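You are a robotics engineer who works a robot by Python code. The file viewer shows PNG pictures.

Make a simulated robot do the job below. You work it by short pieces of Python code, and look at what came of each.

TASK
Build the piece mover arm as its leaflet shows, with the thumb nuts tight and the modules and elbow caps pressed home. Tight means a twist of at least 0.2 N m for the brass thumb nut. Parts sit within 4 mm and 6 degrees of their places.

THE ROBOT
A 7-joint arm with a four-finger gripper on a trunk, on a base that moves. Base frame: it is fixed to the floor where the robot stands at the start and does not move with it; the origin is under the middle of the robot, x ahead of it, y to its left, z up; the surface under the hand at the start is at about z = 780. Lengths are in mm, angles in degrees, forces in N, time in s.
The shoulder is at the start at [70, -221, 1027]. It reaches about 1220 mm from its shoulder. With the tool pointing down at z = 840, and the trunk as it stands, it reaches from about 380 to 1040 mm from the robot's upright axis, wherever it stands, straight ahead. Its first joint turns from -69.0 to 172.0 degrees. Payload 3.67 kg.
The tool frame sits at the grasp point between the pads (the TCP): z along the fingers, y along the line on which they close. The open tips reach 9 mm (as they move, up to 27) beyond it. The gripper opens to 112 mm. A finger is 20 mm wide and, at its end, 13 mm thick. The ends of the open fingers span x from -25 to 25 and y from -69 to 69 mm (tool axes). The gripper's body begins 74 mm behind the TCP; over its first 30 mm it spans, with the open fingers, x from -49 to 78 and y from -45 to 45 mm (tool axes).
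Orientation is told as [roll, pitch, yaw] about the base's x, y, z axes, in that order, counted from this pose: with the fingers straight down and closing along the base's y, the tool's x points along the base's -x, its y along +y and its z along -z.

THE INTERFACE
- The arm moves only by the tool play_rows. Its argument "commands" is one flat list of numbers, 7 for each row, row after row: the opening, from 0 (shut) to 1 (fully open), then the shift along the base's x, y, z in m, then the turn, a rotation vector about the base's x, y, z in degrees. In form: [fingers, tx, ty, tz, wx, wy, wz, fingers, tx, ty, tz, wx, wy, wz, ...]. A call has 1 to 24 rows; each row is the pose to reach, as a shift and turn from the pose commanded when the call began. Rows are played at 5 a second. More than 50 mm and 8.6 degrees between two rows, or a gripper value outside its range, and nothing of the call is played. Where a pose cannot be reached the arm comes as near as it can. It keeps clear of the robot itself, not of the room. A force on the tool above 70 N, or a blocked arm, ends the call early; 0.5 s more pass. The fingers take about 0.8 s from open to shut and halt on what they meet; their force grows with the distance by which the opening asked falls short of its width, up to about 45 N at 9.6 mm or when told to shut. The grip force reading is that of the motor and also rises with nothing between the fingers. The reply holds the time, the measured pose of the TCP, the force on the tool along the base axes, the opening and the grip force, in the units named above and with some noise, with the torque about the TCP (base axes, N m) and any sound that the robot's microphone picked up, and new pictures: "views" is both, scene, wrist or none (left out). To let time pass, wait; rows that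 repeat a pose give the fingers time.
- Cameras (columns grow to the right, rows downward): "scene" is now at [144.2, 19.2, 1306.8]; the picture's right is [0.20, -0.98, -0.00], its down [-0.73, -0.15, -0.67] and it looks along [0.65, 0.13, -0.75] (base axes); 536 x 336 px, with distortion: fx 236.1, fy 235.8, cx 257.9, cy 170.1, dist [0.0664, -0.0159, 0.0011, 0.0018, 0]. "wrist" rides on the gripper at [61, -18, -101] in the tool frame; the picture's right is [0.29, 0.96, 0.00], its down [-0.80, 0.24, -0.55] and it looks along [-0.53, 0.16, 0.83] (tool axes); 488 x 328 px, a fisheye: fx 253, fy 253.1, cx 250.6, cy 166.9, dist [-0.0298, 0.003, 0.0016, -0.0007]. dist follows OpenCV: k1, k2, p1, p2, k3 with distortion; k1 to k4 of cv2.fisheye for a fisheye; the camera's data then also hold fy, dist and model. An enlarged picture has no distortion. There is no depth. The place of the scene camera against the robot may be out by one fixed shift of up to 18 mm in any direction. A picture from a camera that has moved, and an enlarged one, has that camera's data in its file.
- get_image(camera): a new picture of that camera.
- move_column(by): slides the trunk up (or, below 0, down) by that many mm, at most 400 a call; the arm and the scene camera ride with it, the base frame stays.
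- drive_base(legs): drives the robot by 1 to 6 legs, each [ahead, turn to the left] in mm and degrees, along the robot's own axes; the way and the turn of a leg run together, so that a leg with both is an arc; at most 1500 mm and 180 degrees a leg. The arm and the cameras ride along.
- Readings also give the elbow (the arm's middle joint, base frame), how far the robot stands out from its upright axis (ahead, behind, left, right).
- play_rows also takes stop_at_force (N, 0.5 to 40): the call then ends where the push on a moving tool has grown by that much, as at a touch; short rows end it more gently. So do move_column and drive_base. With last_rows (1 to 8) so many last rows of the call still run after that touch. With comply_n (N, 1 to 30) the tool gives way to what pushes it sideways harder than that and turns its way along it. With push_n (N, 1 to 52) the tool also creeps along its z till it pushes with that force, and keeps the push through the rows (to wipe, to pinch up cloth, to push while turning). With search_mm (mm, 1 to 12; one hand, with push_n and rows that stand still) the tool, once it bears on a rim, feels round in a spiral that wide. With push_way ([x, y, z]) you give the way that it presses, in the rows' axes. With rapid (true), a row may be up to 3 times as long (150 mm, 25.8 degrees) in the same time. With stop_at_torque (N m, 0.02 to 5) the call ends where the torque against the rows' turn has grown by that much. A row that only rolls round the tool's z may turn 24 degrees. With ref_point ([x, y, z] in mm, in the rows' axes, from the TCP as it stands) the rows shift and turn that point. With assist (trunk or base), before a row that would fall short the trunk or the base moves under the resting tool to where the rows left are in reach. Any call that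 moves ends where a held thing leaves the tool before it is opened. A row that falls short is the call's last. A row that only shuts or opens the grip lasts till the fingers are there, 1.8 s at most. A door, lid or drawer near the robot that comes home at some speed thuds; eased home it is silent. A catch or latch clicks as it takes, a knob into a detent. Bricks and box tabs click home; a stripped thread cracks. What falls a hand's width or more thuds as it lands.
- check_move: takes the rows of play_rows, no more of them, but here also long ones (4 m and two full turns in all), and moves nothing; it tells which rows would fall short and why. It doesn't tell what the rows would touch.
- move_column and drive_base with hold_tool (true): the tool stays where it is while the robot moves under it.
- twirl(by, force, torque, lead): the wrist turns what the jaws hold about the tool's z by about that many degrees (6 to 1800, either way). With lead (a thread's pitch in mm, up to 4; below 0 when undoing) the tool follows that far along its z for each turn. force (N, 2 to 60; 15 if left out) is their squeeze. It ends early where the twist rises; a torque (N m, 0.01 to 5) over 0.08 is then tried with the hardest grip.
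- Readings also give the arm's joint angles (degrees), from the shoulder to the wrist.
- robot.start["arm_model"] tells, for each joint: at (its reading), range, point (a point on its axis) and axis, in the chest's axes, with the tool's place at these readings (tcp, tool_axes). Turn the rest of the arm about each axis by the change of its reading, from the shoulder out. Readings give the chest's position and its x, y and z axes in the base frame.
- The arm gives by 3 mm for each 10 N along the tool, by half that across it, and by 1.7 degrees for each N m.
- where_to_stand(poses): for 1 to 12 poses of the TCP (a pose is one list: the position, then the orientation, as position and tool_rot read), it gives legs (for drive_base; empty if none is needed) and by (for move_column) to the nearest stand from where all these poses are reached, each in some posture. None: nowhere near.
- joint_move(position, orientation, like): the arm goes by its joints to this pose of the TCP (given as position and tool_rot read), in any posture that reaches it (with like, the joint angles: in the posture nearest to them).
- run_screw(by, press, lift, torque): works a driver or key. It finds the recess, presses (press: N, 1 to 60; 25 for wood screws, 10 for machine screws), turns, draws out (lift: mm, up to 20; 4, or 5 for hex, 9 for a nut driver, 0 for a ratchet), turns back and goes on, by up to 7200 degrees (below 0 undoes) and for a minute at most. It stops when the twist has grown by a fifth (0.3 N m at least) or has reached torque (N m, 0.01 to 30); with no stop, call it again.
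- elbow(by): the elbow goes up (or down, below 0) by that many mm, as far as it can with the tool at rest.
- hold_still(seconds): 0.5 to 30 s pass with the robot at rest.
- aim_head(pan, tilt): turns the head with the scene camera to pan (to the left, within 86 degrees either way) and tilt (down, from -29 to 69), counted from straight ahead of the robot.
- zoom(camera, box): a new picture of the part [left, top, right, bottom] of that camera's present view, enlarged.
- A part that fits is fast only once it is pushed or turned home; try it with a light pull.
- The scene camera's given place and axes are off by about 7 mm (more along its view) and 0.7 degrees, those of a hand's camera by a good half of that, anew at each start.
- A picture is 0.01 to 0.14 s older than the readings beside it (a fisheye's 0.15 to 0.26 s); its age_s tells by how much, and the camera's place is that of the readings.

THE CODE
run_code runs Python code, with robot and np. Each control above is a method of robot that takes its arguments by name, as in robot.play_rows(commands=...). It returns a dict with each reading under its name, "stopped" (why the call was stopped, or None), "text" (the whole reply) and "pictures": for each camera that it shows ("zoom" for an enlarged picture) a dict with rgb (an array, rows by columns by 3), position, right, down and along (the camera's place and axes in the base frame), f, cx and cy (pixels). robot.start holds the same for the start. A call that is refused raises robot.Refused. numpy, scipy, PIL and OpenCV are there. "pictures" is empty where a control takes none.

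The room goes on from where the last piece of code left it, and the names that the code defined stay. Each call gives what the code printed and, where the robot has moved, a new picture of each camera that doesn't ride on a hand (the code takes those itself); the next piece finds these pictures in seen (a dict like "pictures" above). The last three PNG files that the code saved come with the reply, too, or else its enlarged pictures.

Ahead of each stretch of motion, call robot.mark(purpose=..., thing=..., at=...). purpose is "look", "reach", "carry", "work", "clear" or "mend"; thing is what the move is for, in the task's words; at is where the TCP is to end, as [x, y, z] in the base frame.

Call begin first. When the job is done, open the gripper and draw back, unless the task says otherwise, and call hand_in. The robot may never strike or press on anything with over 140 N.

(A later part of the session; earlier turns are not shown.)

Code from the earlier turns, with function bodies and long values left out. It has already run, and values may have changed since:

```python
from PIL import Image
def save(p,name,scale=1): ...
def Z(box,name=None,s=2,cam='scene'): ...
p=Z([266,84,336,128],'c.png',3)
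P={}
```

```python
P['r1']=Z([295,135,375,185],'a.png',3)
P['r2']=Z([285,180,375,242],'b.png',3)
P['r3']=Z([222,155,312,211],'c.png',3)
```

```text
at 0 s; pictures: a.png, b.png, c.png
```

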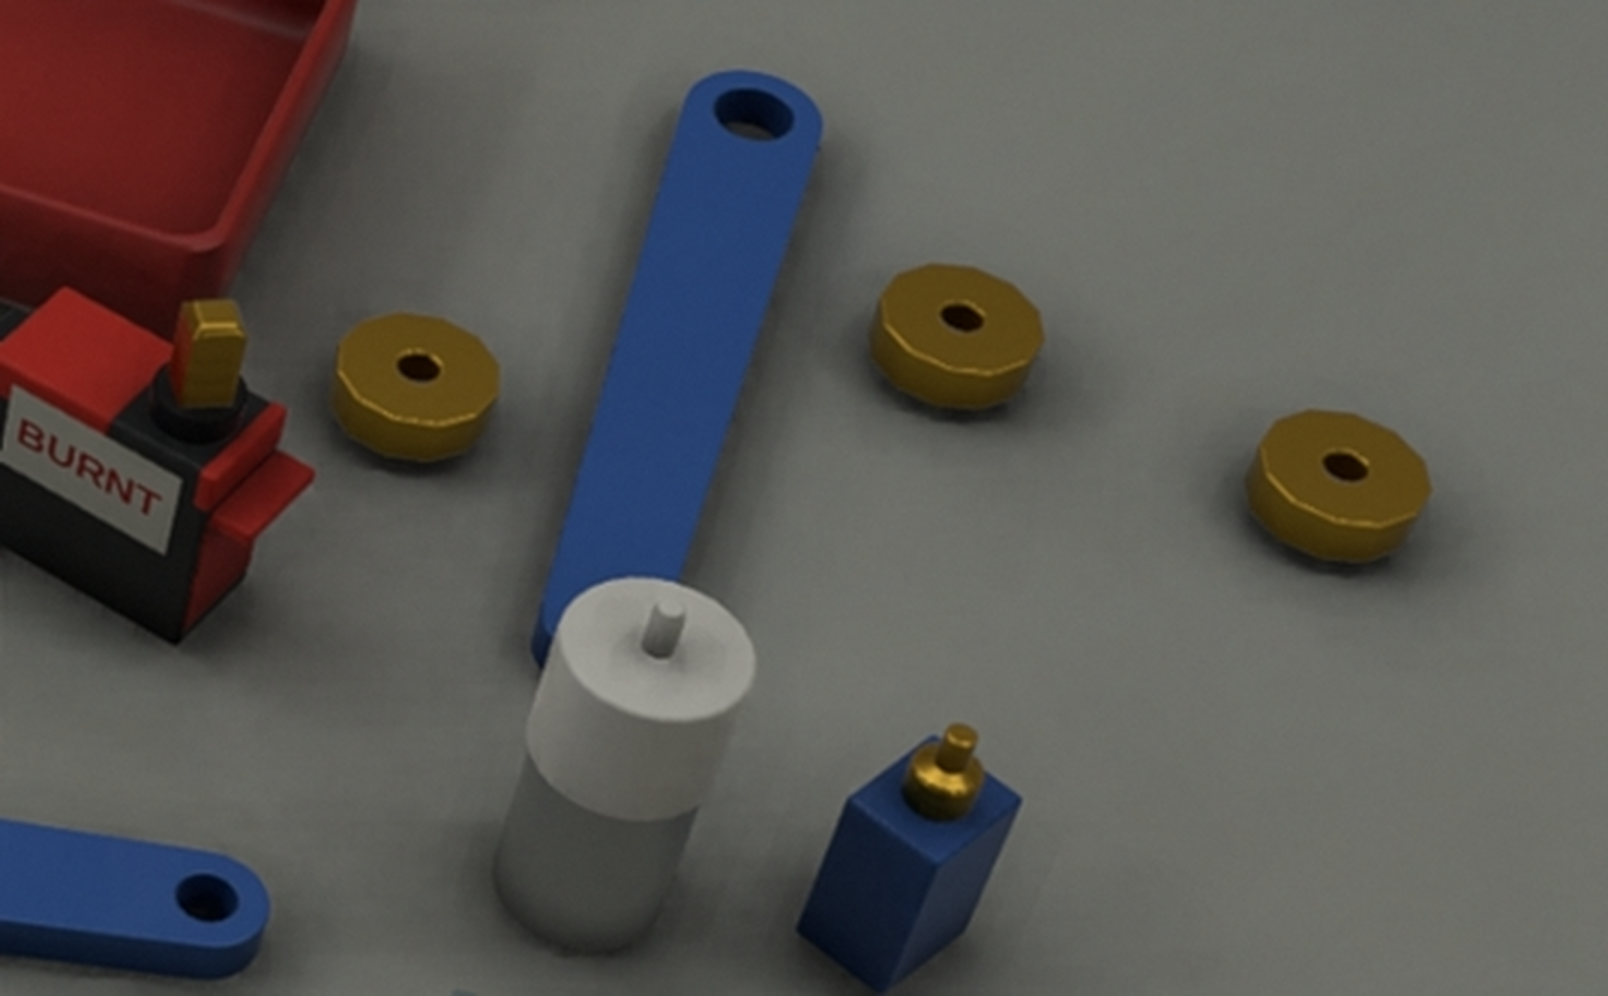

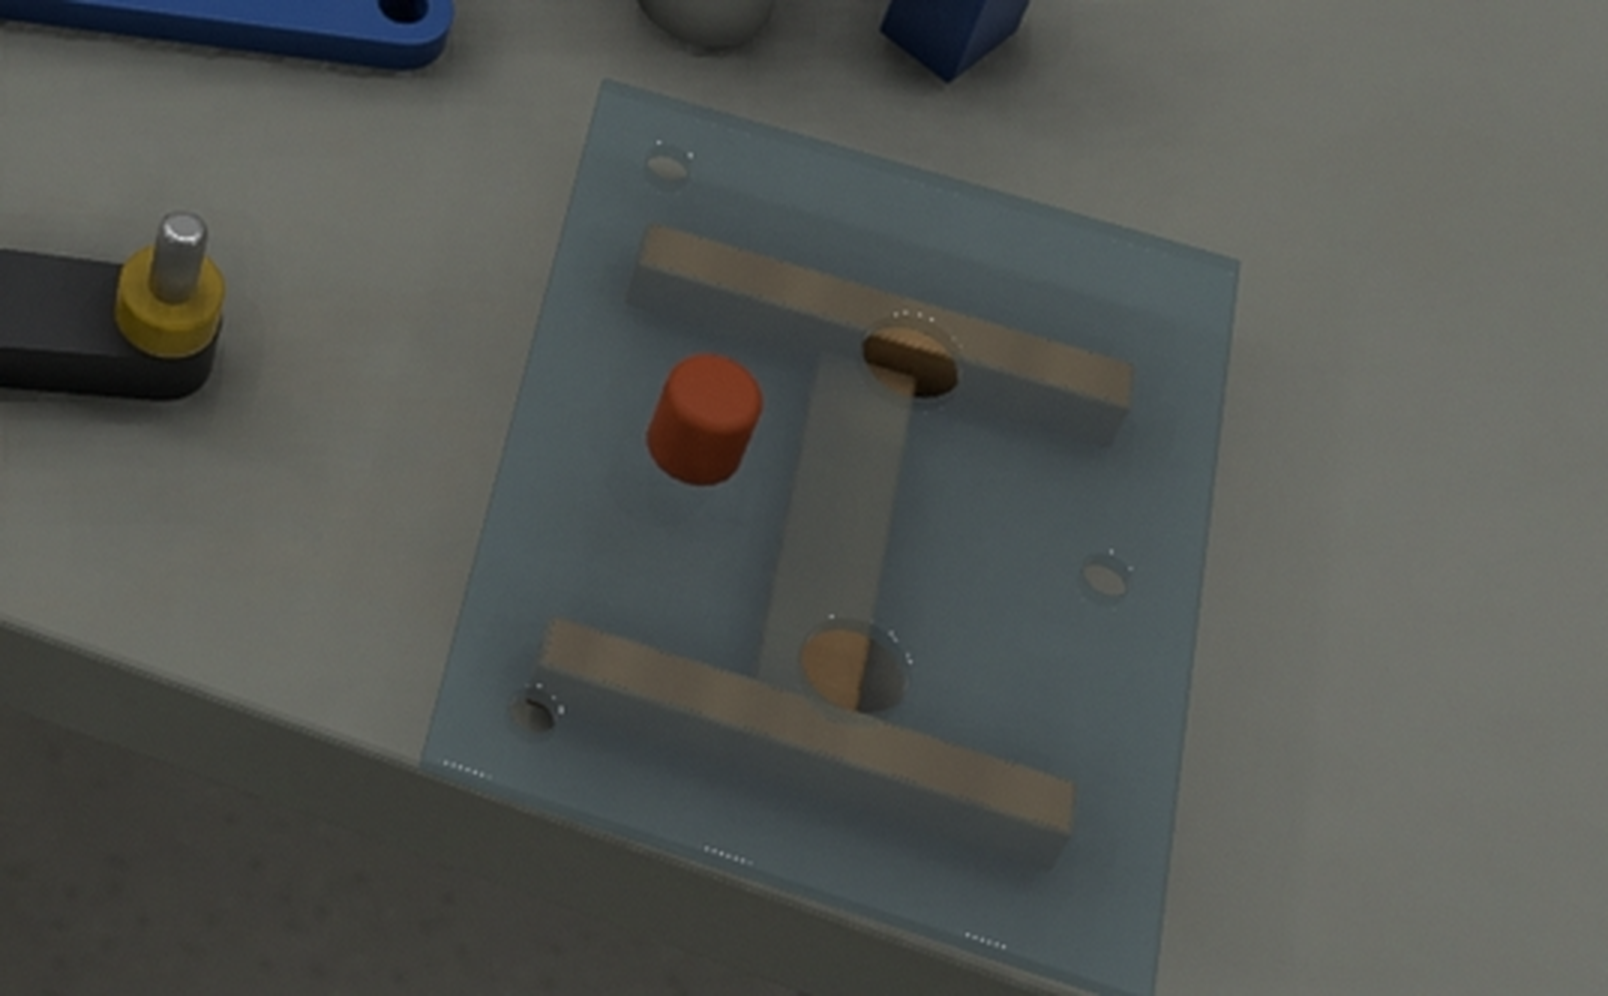

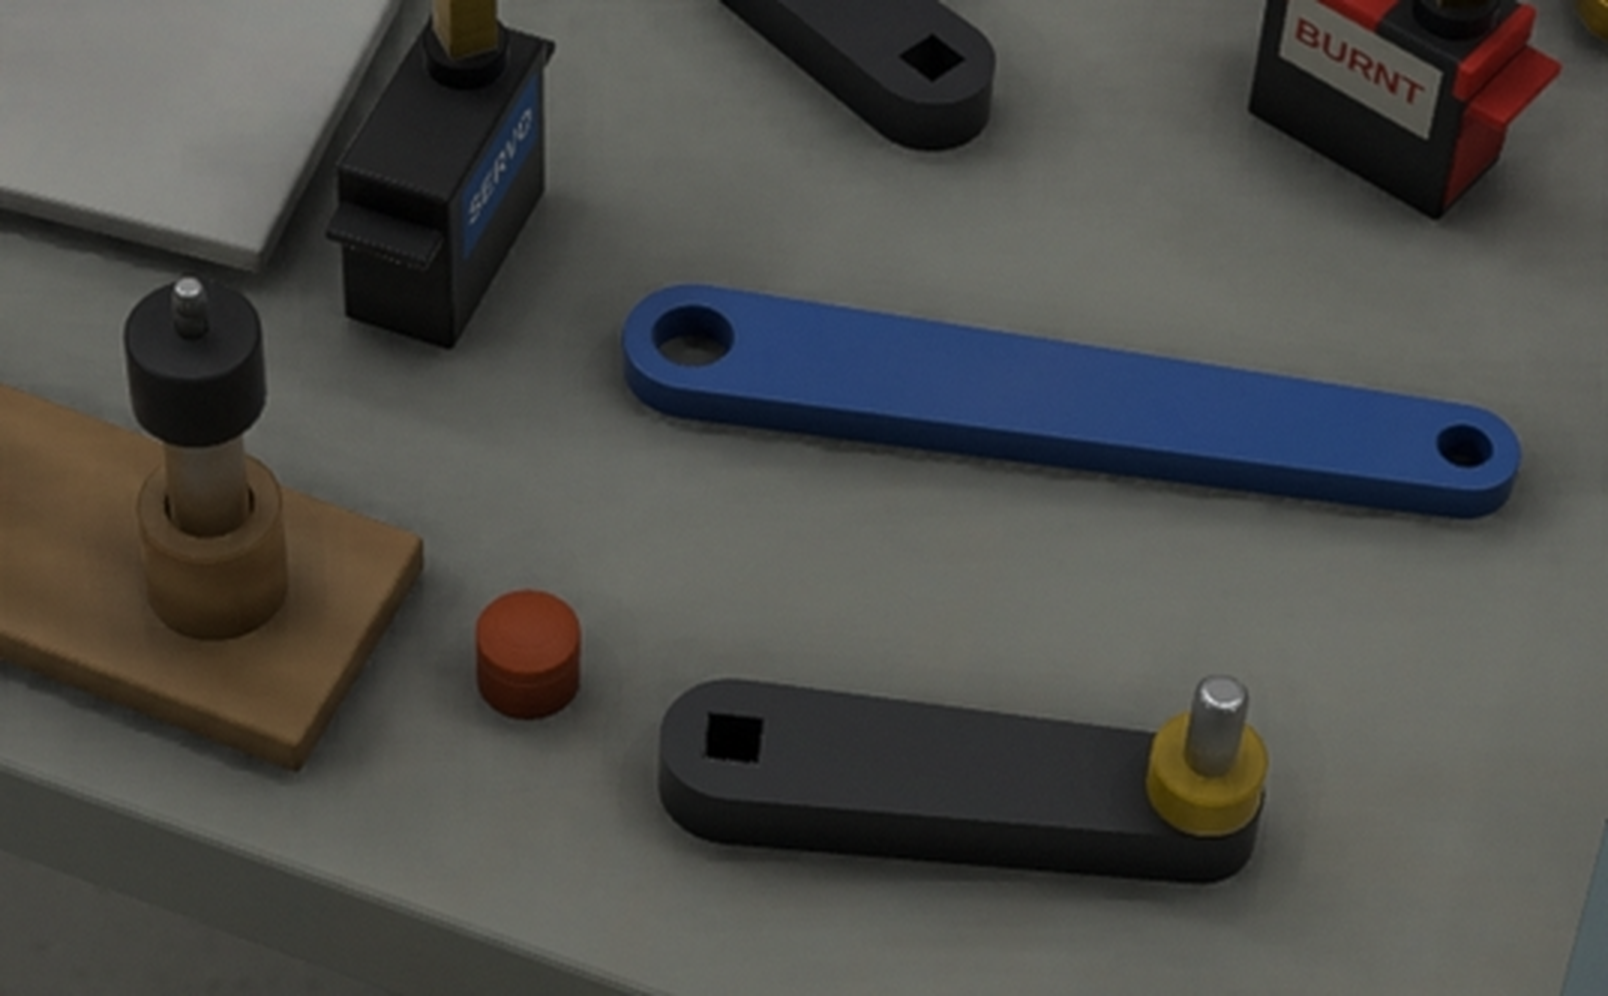

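```python
import cv2, json, pickle, time
from scipy.spatial.transform import Rotation as Rot
np.set_printoptions(precision=2,suppress=True,linewidth=160)
P['grip']=Z([80,40,215,135],'a.png',3)
r=robot.get_image(camera='wrist'); print(r['text']); print({k:(v if k!='rgb' else v.shape) for k,v in r['pictures']['wrist'].items()})
P['w1']=Z([140,170,260,260],'b.png',3,'wrist'); print({k:(v if k!='rgb' else v.shape) for k,v in P['w1'].items()})
P['w2']=Z([310,120,460,290],'c.png',3,'wrist'); print({k:(v if k!='rgb' else v.shape) for k,v in P['w2'].items()})
print({k:(v if k!='rgb' else v.shape) for k,v in robot.start['pictures']['scene'].items()})
for k in P: print(k,P[k]['rgb'].shape,P[k]['f'],P[k]['cx'],P[k]['cy'],P[k]['position'],P[k]['along'])
```

```text
taken
{'position': array([ 406.8,  248.8, 1148.8]), 'right': array([-0.29,  0.96, -0.  ]), 'down': array([0.8 , 0.24, 0.55]), 'along': array([ 0.53,  0.16, -0.83]), 'f': 253.0, 'cx': 250.6, 'cy': 166.9, 'fy': 253.1, 'dist': array([-0.03,  0.  ,  0.  , -0.  ]), 'model': 'fisheye', 'age_s': 0.17, 'rgb': (328, 488, 3)}
{'position': array([ 406.8,  248.8, 1148.8]), 'right': array([-0.29,  0.96, -0.  ]), 'down': array([0.8 , 0.24, 0.55]), 'along': array([ 0.53,  0.16, -0.83]), 'f': 909.3, 'cx': 452.5, 'cy': 47.8, 'age_s': 0.17, 'rgb': (488, 488, 3)}
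{'position': array([ 406.8,  248.8, 1148.8]), 'right': array([-0.29,  0.96, -0.  ]), 'down': array([0.8 , 0.24, 0.55]), 'along': array([ 0.53,  0.16, -0.83]), 'f': 461.4, 'cx': -111.8, 'cy': 126.8, 'age_s': 0.17, 'rgb': (488, 488, 3)}
{'position': array([ 144.2,   19.2, 1306.8]), 'right': array([ 0.2 , -0.98, -0.  ]), 'down': array([-0.73, -0.15, -0.67]), 'along': array([ 0.65,  0.13, -0.75]), 'f': 236.1, 'cx': 257.9, 'cy': 170.1, 'fy': 235.8, 'dist': array([ 0.07, -0.02,  0.  ,  0.  ,  0.  ]), 'model': 'radial', 'age_s': 0.109, 'rgb': (336, 536, 3)}
baseTop (332, 536, 3) 1574.3 413.3 478.7 [ 144.2   19.2 1306.8] [ 0.65  0.13 -0.75]
baseBot (332, 536, 3) 1399.2 578.9 237.5 [ 144.2   19.2 1306.8] [ 0.65  0.13 -0.75]
mid (332, 536, 3) 1569.3 23.7 398.6 [ 144.2   19.2 1306.8] [ 0.65  0.13 -0.75]
r1 (332, 536, 3) 1569.3 -237.6 233.0 [ 144.2   19.2 1306.8] [ 0.65  0.13 -0.75]
r2 (332, 536, 3) 1268.9 -113.5 -52.0 [ 144.2   19.2 1306.8] [ 0.65  0.13 -0.75]
r3 (332, 536, 3) 1401.2 214.5 89.5 [ 144.2   19.2 1306.8] [ 0.65  0.13 -0.75]
grip (332, 536, 3) 835.4 648.9 452.9 [ 144.2   19.2 1306.8] [ 0.65  0.13 -0.75]
w1 (488, 488, 3) 909.3 452.5 47.8 [ 406.8  248.8 1148.8] [ 0.53  0.16 -0.83]
w2 (488, 488, 3) 461.4 -111.8 126.8 [ 406.8  248.8 1148.8] [ 0.53  0.16 -0.83]
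at 0 s; pictures: a.png, b.png, c.png
```

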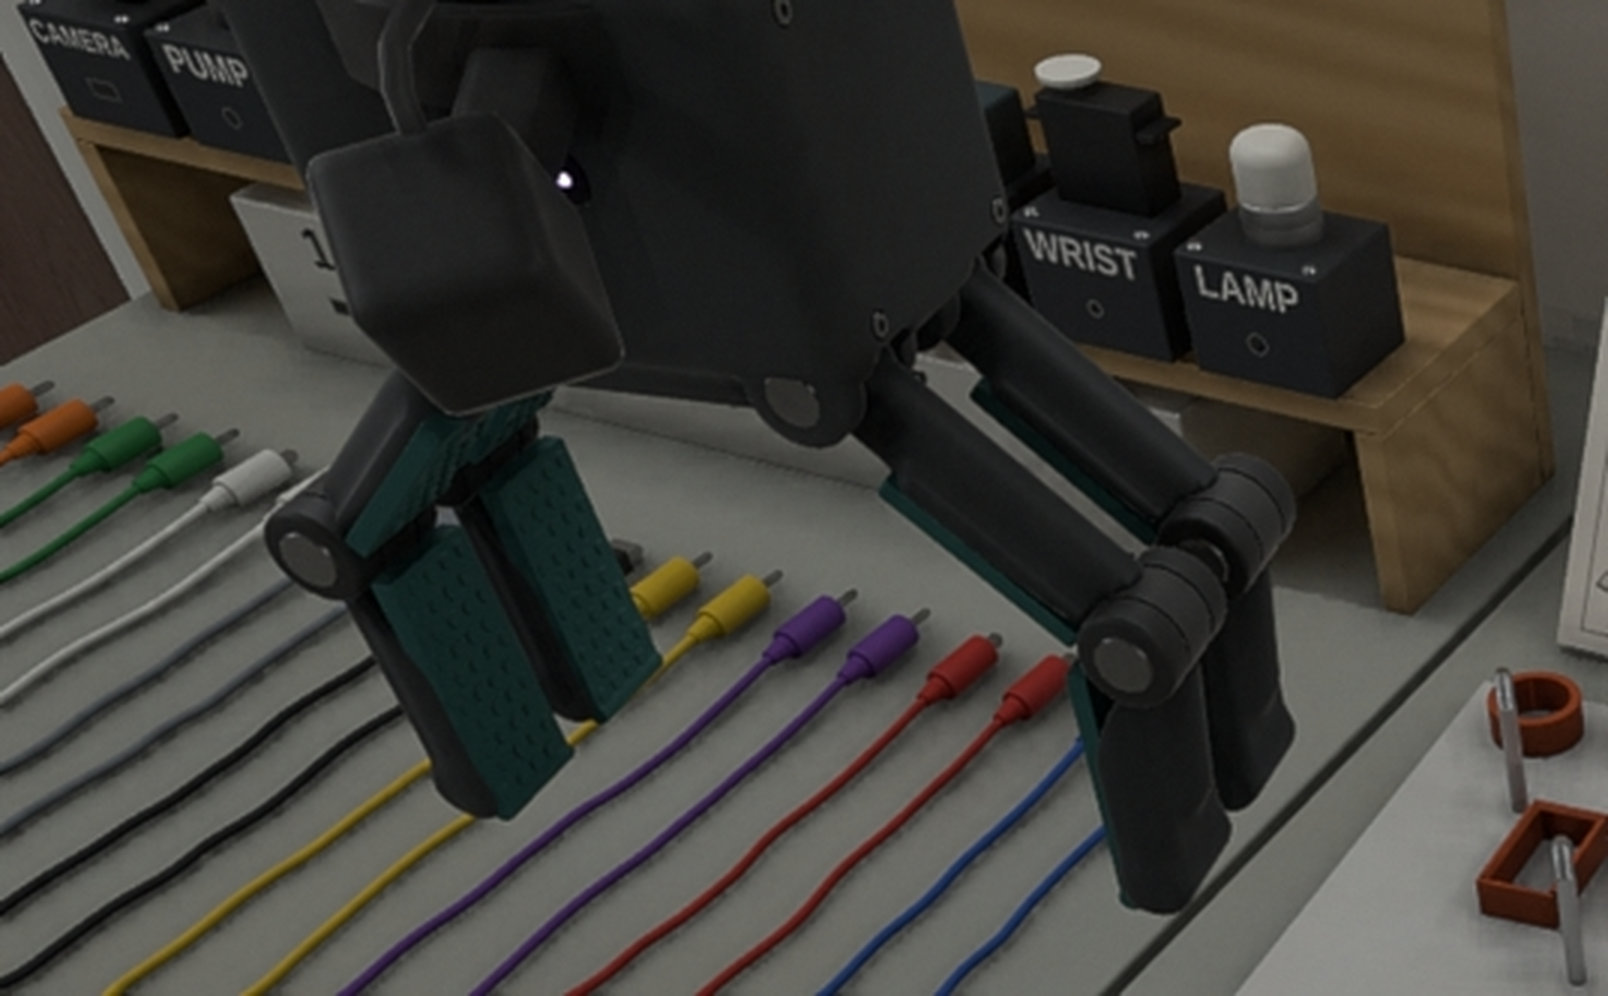

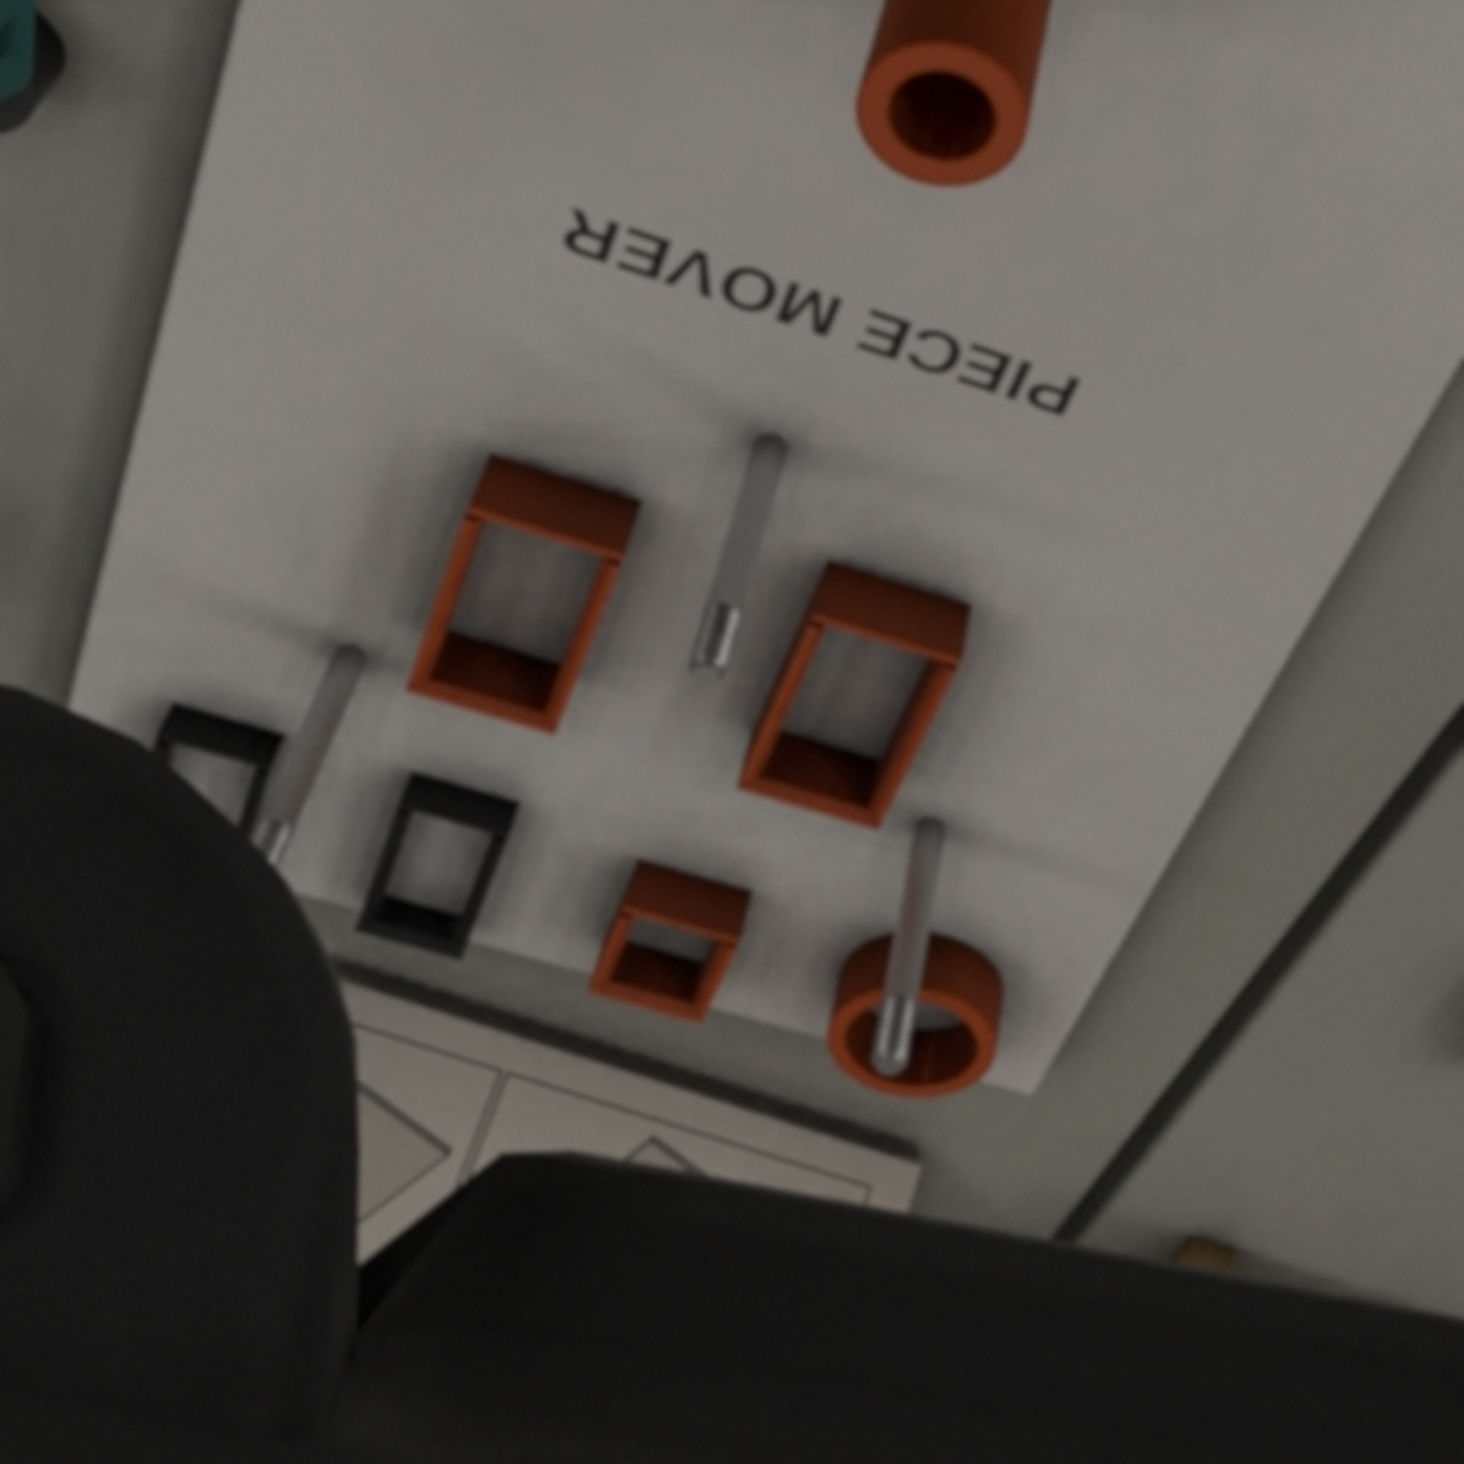

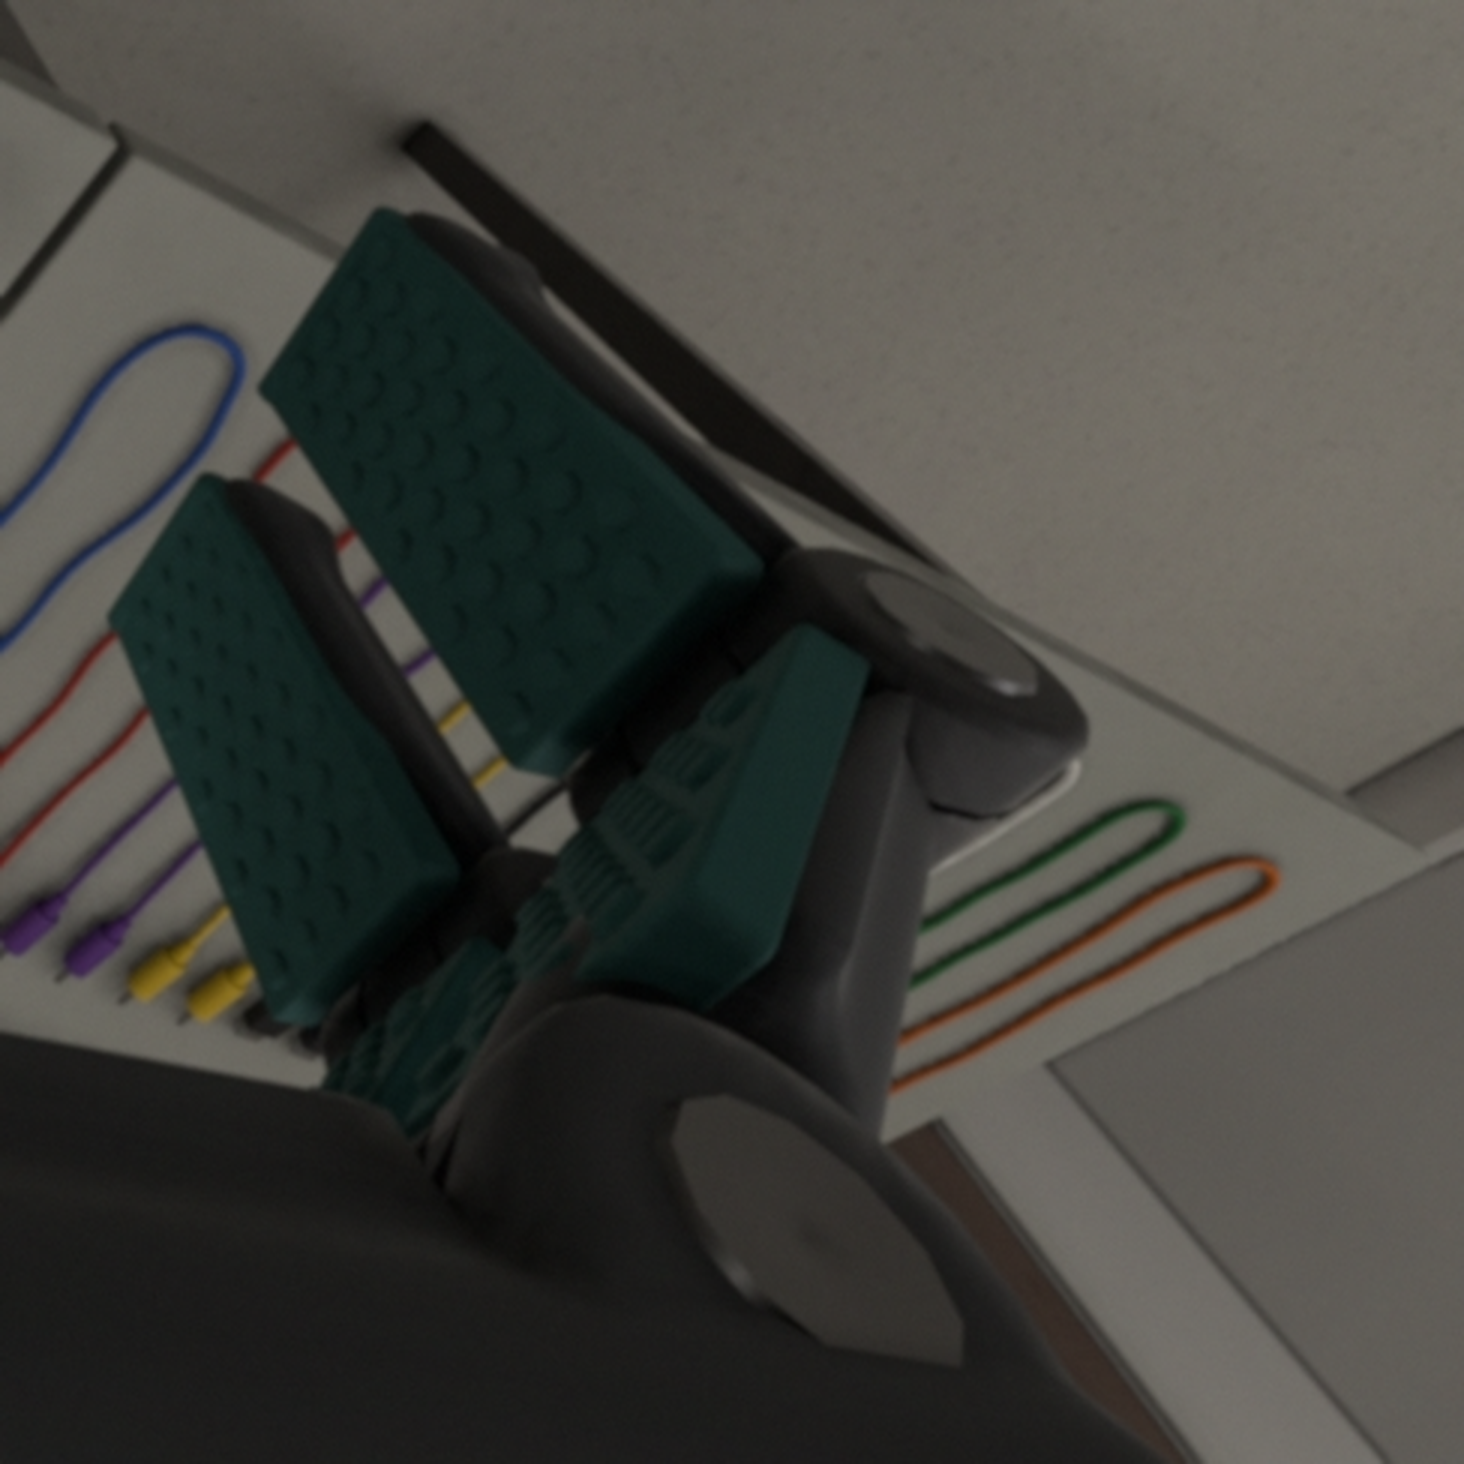

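```python
def camR(p): return np.array([p['right'],p['down'],p['along']],float).T
def ray(p,u,v,s=1):
    u=(u+.5)/s-.5; v=(v+.5)/s-.5
    d=camR(p)@np.array([(u-p['cx'])/p['f'],(v-p['cy'])/p['f'],1.]); return np.array(p['position'],float),d/np.linalg.norm(d)
def onz(p,u,v,z,s=1):
    o,d=ray(p,u,v,s); return o+d*(z-o[2])/d[2]
def tri(rays):
    A=np.zeros((3,3));b=np.zeros(3)
    for o,d in rays:
        M=np.eye(3)-np.outer(d,d);A+=M;b+=M@o
    X=np.linalg.solve(A,b); return X,[np.linalg.norm(np.cross(X-o,d)) for o,d in rays]
pairs={'Rs bot nr':((829,698),(490,455)),'Rs bot nl':((682,667),(641,501)),'Rs top fr':((921,476),(408,689)),'Rs top fl':((779,447),(555,733)),
'Ls bot nl':((361,597),(970,605)),'Ls top fr':((603,408),(738,786)),'Ls top fl':((463,381),(878,828)),
'V bot nr':((748,352),(638,860)),'V bot nl':((632,331),(751,891)),'V top fr':((797,220),(589,992)),'V top fl':((685,199),(702,1022)),
'B1 bot nr':((965,418),(412,772)),'B1 bot nl':((860,398),(519,801)),'B1 top fr':((1035,267),(358,929)),'B1 top fl':((932,248),(461,958)),'pl fl':((368,157),(1032,1094))}
for k,(a,b) in pairs.items():
    print(k,*tri([ray(P['baseTop'],*a,3),ray(P['w1'],*b,3)]))
for i in range(4):
    r=robot.get_image(camera='wrist'); p=r['pictures']['wrist']; print(repr(p['position'].tolist()),p['along'].tolist(),p['right'].tolist(),r.keys())
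print(robot.check_move(commands=[1,0,0,0,0,0,0])['text'])
```

```text
Rs bot nr [703.33 200.28 828.01] [np.float64(0.9236647235391379), np.float64(0.9236647235388333)]
Rs bot nl [703.2  224.01 830.65] [np.float64(1.0997557949588694), np.float64(1.0997557949590675)]
Rs top fr [744.18 195.33 840.84] [np.float64(0.11691126272765061), np.float64(0.11691126272765406)]
Rs top fl [744.52 218.91 843.03] [np.float64(0.3237056692503891), np.float64(0.3237056692504559)]
Ls bot nl [704.26 276.57 835.84] [np.float64(1.5342912871244654), np.float64(1.534291287124359)]
Ls top fr [745.04 248.43 845.83] [np.float64(0.20981486297463936), np.float64(0.20981486297484422)]
Ls top fl [744.17 271.36 848.81] [np.float64(0.5835872024151835), np.float64(0.5835872024154422)]
V bot nr [781.6  235.28 833.21] [np.float64(0.24979312187271854), np.float64(0.24979312187268965)]
V bot nl [779.94 254.8  836.08] [np.float64(0.4782207092293959), np.float64(0.47822070922930704)]
V top fr [805.16 232.52 843.52] [np.float64(0.2649167080062331), np.float64(0.2649167080063946)]
V top fl [805.04 252.13 845.21] [np.float64(0.19644264490270072), np.float64(0.19644264490247124)]
B1 bot nr [775.04 196.1  830.08] [np.float64(0.17376665659916252), np.float64(0.1737666565987823)]
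B1 bot nl [775.01 214.13 831.57] [np.float64(0.2313919371860937), np.float64(0.23139193718607803)]
B1 top fr [809.62 192.17 836.5 ] [np.float64(0.40809690302718443), np.float64(0.40809690302725093)]
B1 top fl [809.32 210.1  838.31] [np.float64(0.1876502637305623), np.float64(0.18765026373014804)]
pl fl [809.93 310.71 843.01] [np.float64(0.1109160902155177), np.float64(0.1109160902156059)]
[406.8, 248.8, 1148.8] [0.5309, 0.1602, -0.8321] [-0.289, 0.9573, -0.0002] dict_keys(['stopped', 'text', 'taken', 'pictures'])
[406.8, 248.8, 1148.8] [0.5309, 0.1602, -0.8321] [-0.289, 0.9573, -0.0002] dict_keys(['stopped', 'text', 'taken', 'pictures'])
[406.8, 248.8, 1148.8] [0.5309, 0.1602, -0.8321] [-0.289, 0.9573, -0.0002] dict_keys(['stopped', 'text', 'taken', 'pictures'])
[406.8, 248.8, 1148.8] [0.5309, 0.1602, -0.8321] [-0.289, 0.9573, -0.0002] dict_keys(['stopped', 'text', 'taken', 'pictures'])
every row is in reach
at 0 s; pictures: scene
```

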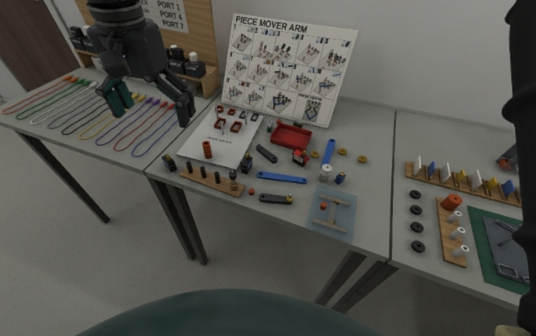

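```python
def bright(rgb,g=0.6):
    return (255*(np.asarray(rgb,float)/255)**g).astype(np.uint8)
def sv(p,name,s=2,g=0.7):
    im=Image.fromarray(bright(p['rgb'],g)); im.resize((int(im.width*s),int(im.height*s)),Image.BICUBIC).save(name)
P['w3']=Z([75,62,165,195],None,cam='wrist'); sv(P['w3'],'a.png',2)
P['w4']=Z([322,132,428,238],None,cam='wrist'); sv(P['w4'],'b.png',2)
P['g2']=Z([95,78,200,132]); sv(P['g2'],'c.png',2.5,0.6)
```

```text
at 0 s; pictures: a.png, b.png, c.png
```

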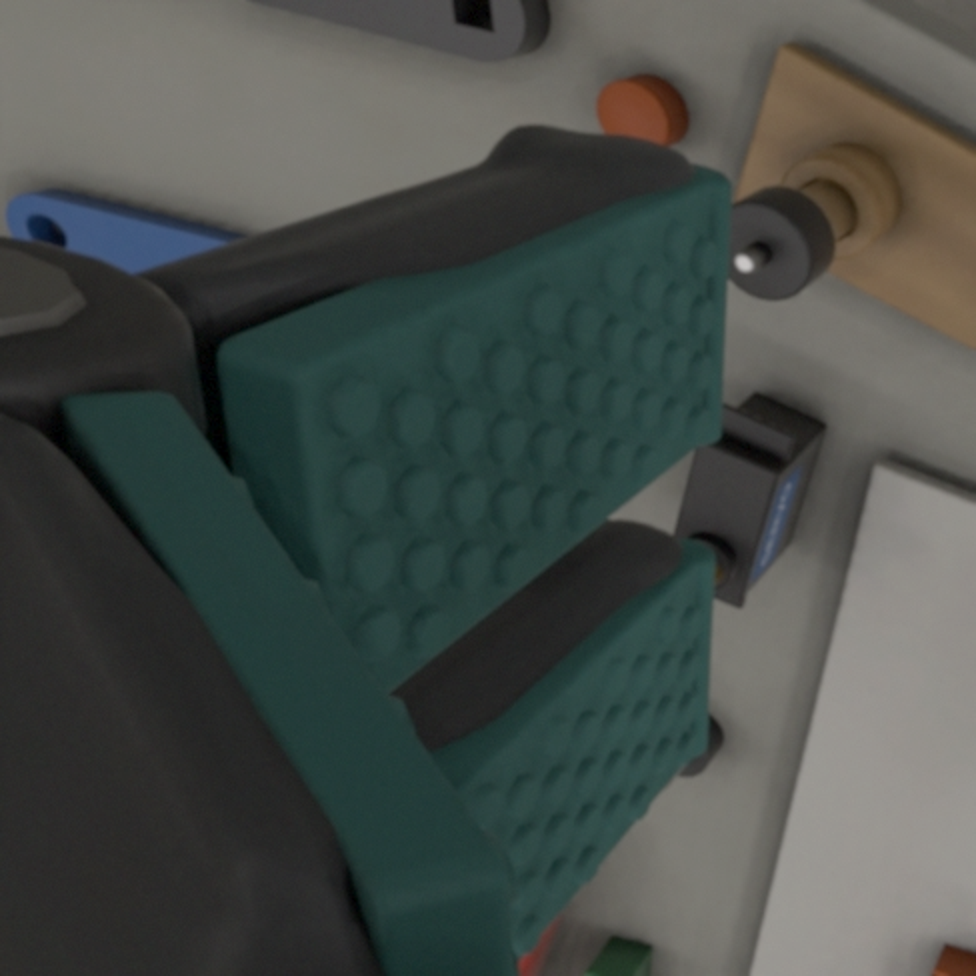

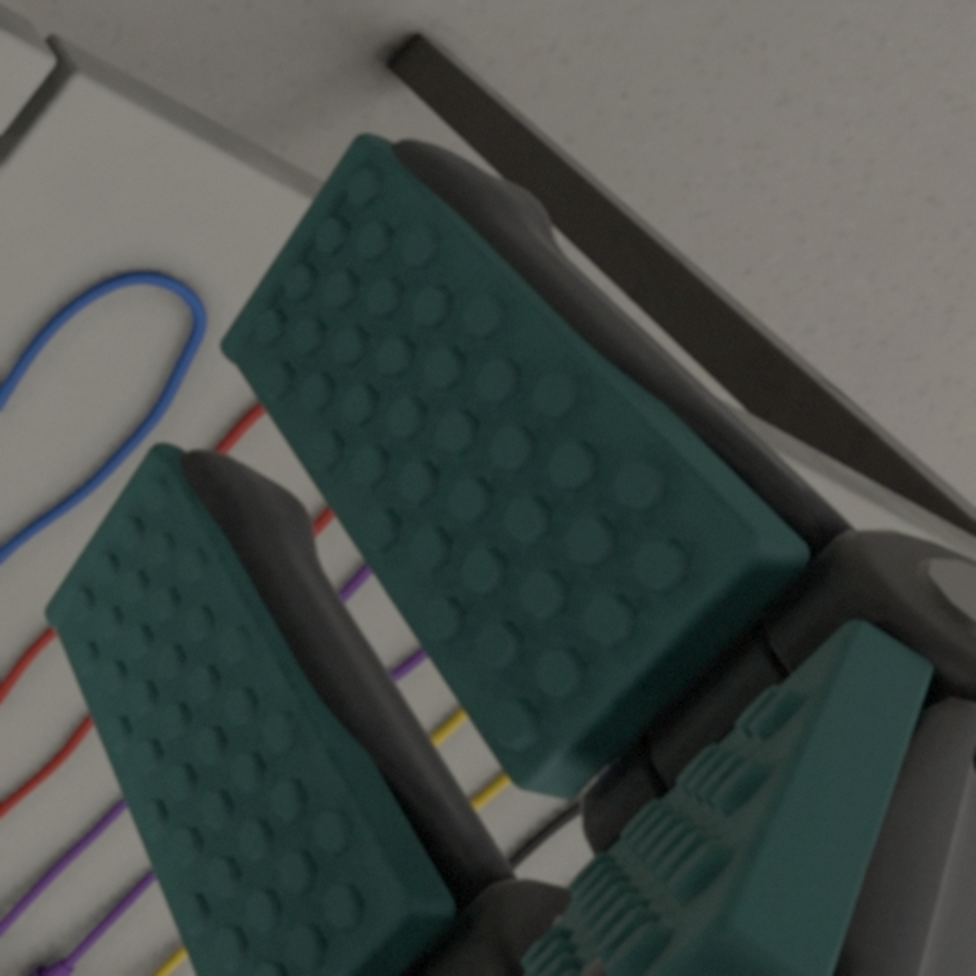

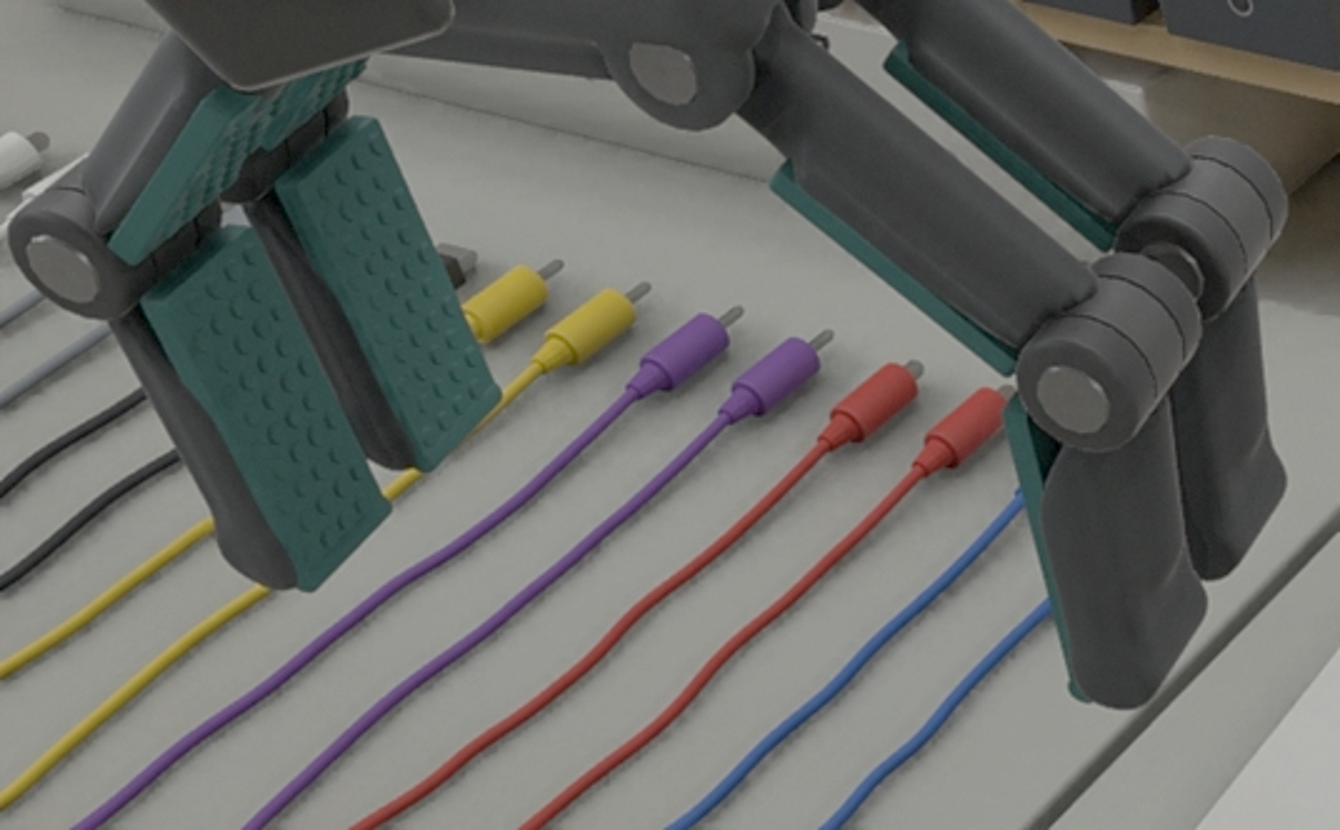

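```python
from scipy.optimize import least_squares
R0=np.diag([-1.,1,-1])
def toolR(rpy): return Rot.from_euler('xyz',rpy,degrees=True).as_matrix()@R0
def orth(R):
    U,_,Vt=np.linalg.svd(R); return U@Vt
st=robot.start
Rt0=toolR(st['tool_rot']); Rt0=orth(np.array(st['arm_model']['tool_axes']).T)
MR=Rt0.T@orth(camR(P['w1'])); Mt=Rt0.T@(P['w1']['position']-np.array(st['position']))
print(MR.T.round(4).tolist(),Mt)
for k in P: P[k]['cam']='wrist' if k.startswith('w') else 'scene'
CAL={'wrist':np.zeros(6),'scene':np.zeros(6)}
def campose(p,cal=None):
    c=(cal or CAL)[p['cam']]
    if '_R' not in p: p['_R']=orth(camR(p))
    R=p['_R']; return np.array(p['position'],float)+R@c[:3], R@Rot.from_rotvec(np.radians(c[3:6])).as_matrix()
def proj(p,X,cal=None):
    o,R=campose(p,cal); Y=(np.asarray(X,float)-o)@R
    return np.stack([p['f']*Y[...,0]/Y[...,2]+p['cx'],p['f']*Y[...,1]/Y[...,2]+p['cy']],-1)
def ray(p,u,v,s=1):
    u=(u+.5)/s-.5; v=(v+.5)/s-.5
    o,R=campose(p); d=R@np.array([(u-p['cx'])/p['f'],(v-p['cy'])/p['f'],1.]); return o,d/np.linalg.norm(d)
def un(uv,s): return (np.array(uv,float)+.5)/s-.5
T0=(np.array(st['position'],float),Rt0)
fo=[('w3',2,0,-1,(729,178)),('w3',2,1,-1,(722,440)),('w3',2,2,-1,(714,541)),('w3',2,3,-1,(707,757)),
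('w4',2,0,1,(362,131)),('w4',2,1,1,(220,347)),('w4',2,2,1,(157,442)),('w4',2,3,1,(44,613)),
('g2',2.5,0,1,(308,593)),('g2',2.5,1,1,(393,508)),('g2',2.5,2,1,(427,474)),('g2',2.5,3,1,(503,395)),('g2',2.5,0,-1,(1072,697))]
keys=list(pairs)
lev={k:(0 if ('bot' in k or k.startswith('pl')) else {'R':1,'L':1,'V':2,'B':3}[k[0]]) for k in keys}
def res(x,show=False):
    cal={'wrist':x[:6],'scene':x[6:12]}; a,b,hy,tz=x[12:16]; zs=x[16:20]; xy=x[20:].reshape(-1,2)
    r=[x[:3]/2.5,x[3:6]/.25,x[6:9]/8,x[9:12]/.45,[(a-25)/.5,(b-5)/.7,(hy-56)/.5,(tz-9)/.5,(zs[0]-786)/4]]
    for k,s,i,sg,uv in fo:
        X=T0[0]+T0[1]@np.array([[a,b,-b,-a][i],sg*hy,tz]); e=proj(P[k],X,cal)-un(uv,s); r.append(e/1.2)
        if show: print(k,e)
    for j,k in enumerate(keys):
        X=np.r_[xy[j],zs[lev[k]]]
        e1=proj(P['baseTop'],X,cal)-un(pairs[k][0],3); e2=proj(P['w1'],X,cal)-un(pairs[k][1],3); r+= [e1/.6,e2/.6]
        if show: print(k,X,e1,e2)
    return np.concatenate(r)
x0=np.r_[np.zeros(12),25,5,56,9,786,800,800,795,np.concatenate([onz(P['baseTop'],*pairs[k][0],790,3)[:2] for k in keys])]
s=least_squares(res,x0); print(s.cost,s.x[:20]); res(s.x,True)
print(np.sqrt(np.diag(np.linalg.inv(s.jac.T@s.jac)))[:20])
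CAL={'wrist':s.x[:6].copy(),'scene':s.x[6:12].copy()}
```

```text
[[0.2897, 0.9571, -0.0001], [-0.7968, 0.2411, -0.554], [-0.5303, 0.1606, 0.8325]] [  60.92  -17.95 -100.94]
23.318669622681316 [ -0.44   1.07   4.36   0.02   0.15  -0.26   5.45   7.89  -1.24   0.11   0.79  -0.08  25.14   4.73  56.38   8.91 789.23 802.3  799.61 795.81]
w3 [ 1.34 -1.36]
w3 [-1.24  1.12]
w3 [0.33 4.09]
w3 [-0.76 -3.11]
w4 [ 0.18 -0.82]
w4 [-1.22  1.31]
w4 [ 0.64 -1.12]
w4 [ 0.26 -0.1 ]
g2 [ 0.87 -0.06]
g2 [-0.73  0.46]
g2 [ 0.06 -0.81]
g2 [-0.63  0.11]
g2 [-0.19  0.36]
Rs bot nr [741.06 196.55 789.23] [ 0.01 -0.21] [ 0.03 -0.18]
Rs bot nl [743.78 222.86 789.23] [ 0.39 -0.03] [ 0.4  -0.09]
Rs top fr [786.95 191.35 802.3 ] [-0.23  0.17] [-0.24  0.19]
Rs top fl [790.03 217.47 802.3 ] [-0.  0.] [-0.  0.]
Ls bot nl [750.75 282.22 789.23] [ 0.36 -0.15] [ 0.38 -0.18]
Ls top fr [794.13 250.63 802.3 ] [-0.2   0.48] [-0.23  0.46]
Ls top fl [797.04 276.97 802.3 ] [0.17 0.07] [0.18 0.03]
V bot nr [833.81 235.91 789.23] [-0.2  -0.17] [-0.2  -0.12]
V bot nl [835.83 258.23 789.23] [ 0.27 -0.29] [ 0.3  -0.31]
V top fr [861.34 233.13 799.61] [0.02 0.14] [0.01 0.12]
V top fl [863.66 255.31 799.61] [-0.08  0.03] [-0.08  0.04]
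B1 bot nr [822.45 192.28 789.23] [-0.02 -0.07] [-0.02 -0.06]
B1 bot nl [824.34 212.27 789.23] [-0.01 -0.06] [-0.01 -0.05]
B1 top fr [861.21 188.1  795.81] [-0.18  0.26] [-0.2   0.27]
B1 top fl [863.45 208.02 795.81] [ 0.12 -0.04] [ 0.13 -0.06]
pl fl [879.66 323.59 789.23] [-0.23 -0.14] [-0.24 -0.1 ]
[0.48 0.48 0.9  0.18 0.18 0.07 1.76 1.64 3.24 0.17 0.17 0.13 0.19 0.11 0.37 0.49 2.47 2.39 2.65 2.59]
at 0 s; pictures: none, as the robot has not moved
```

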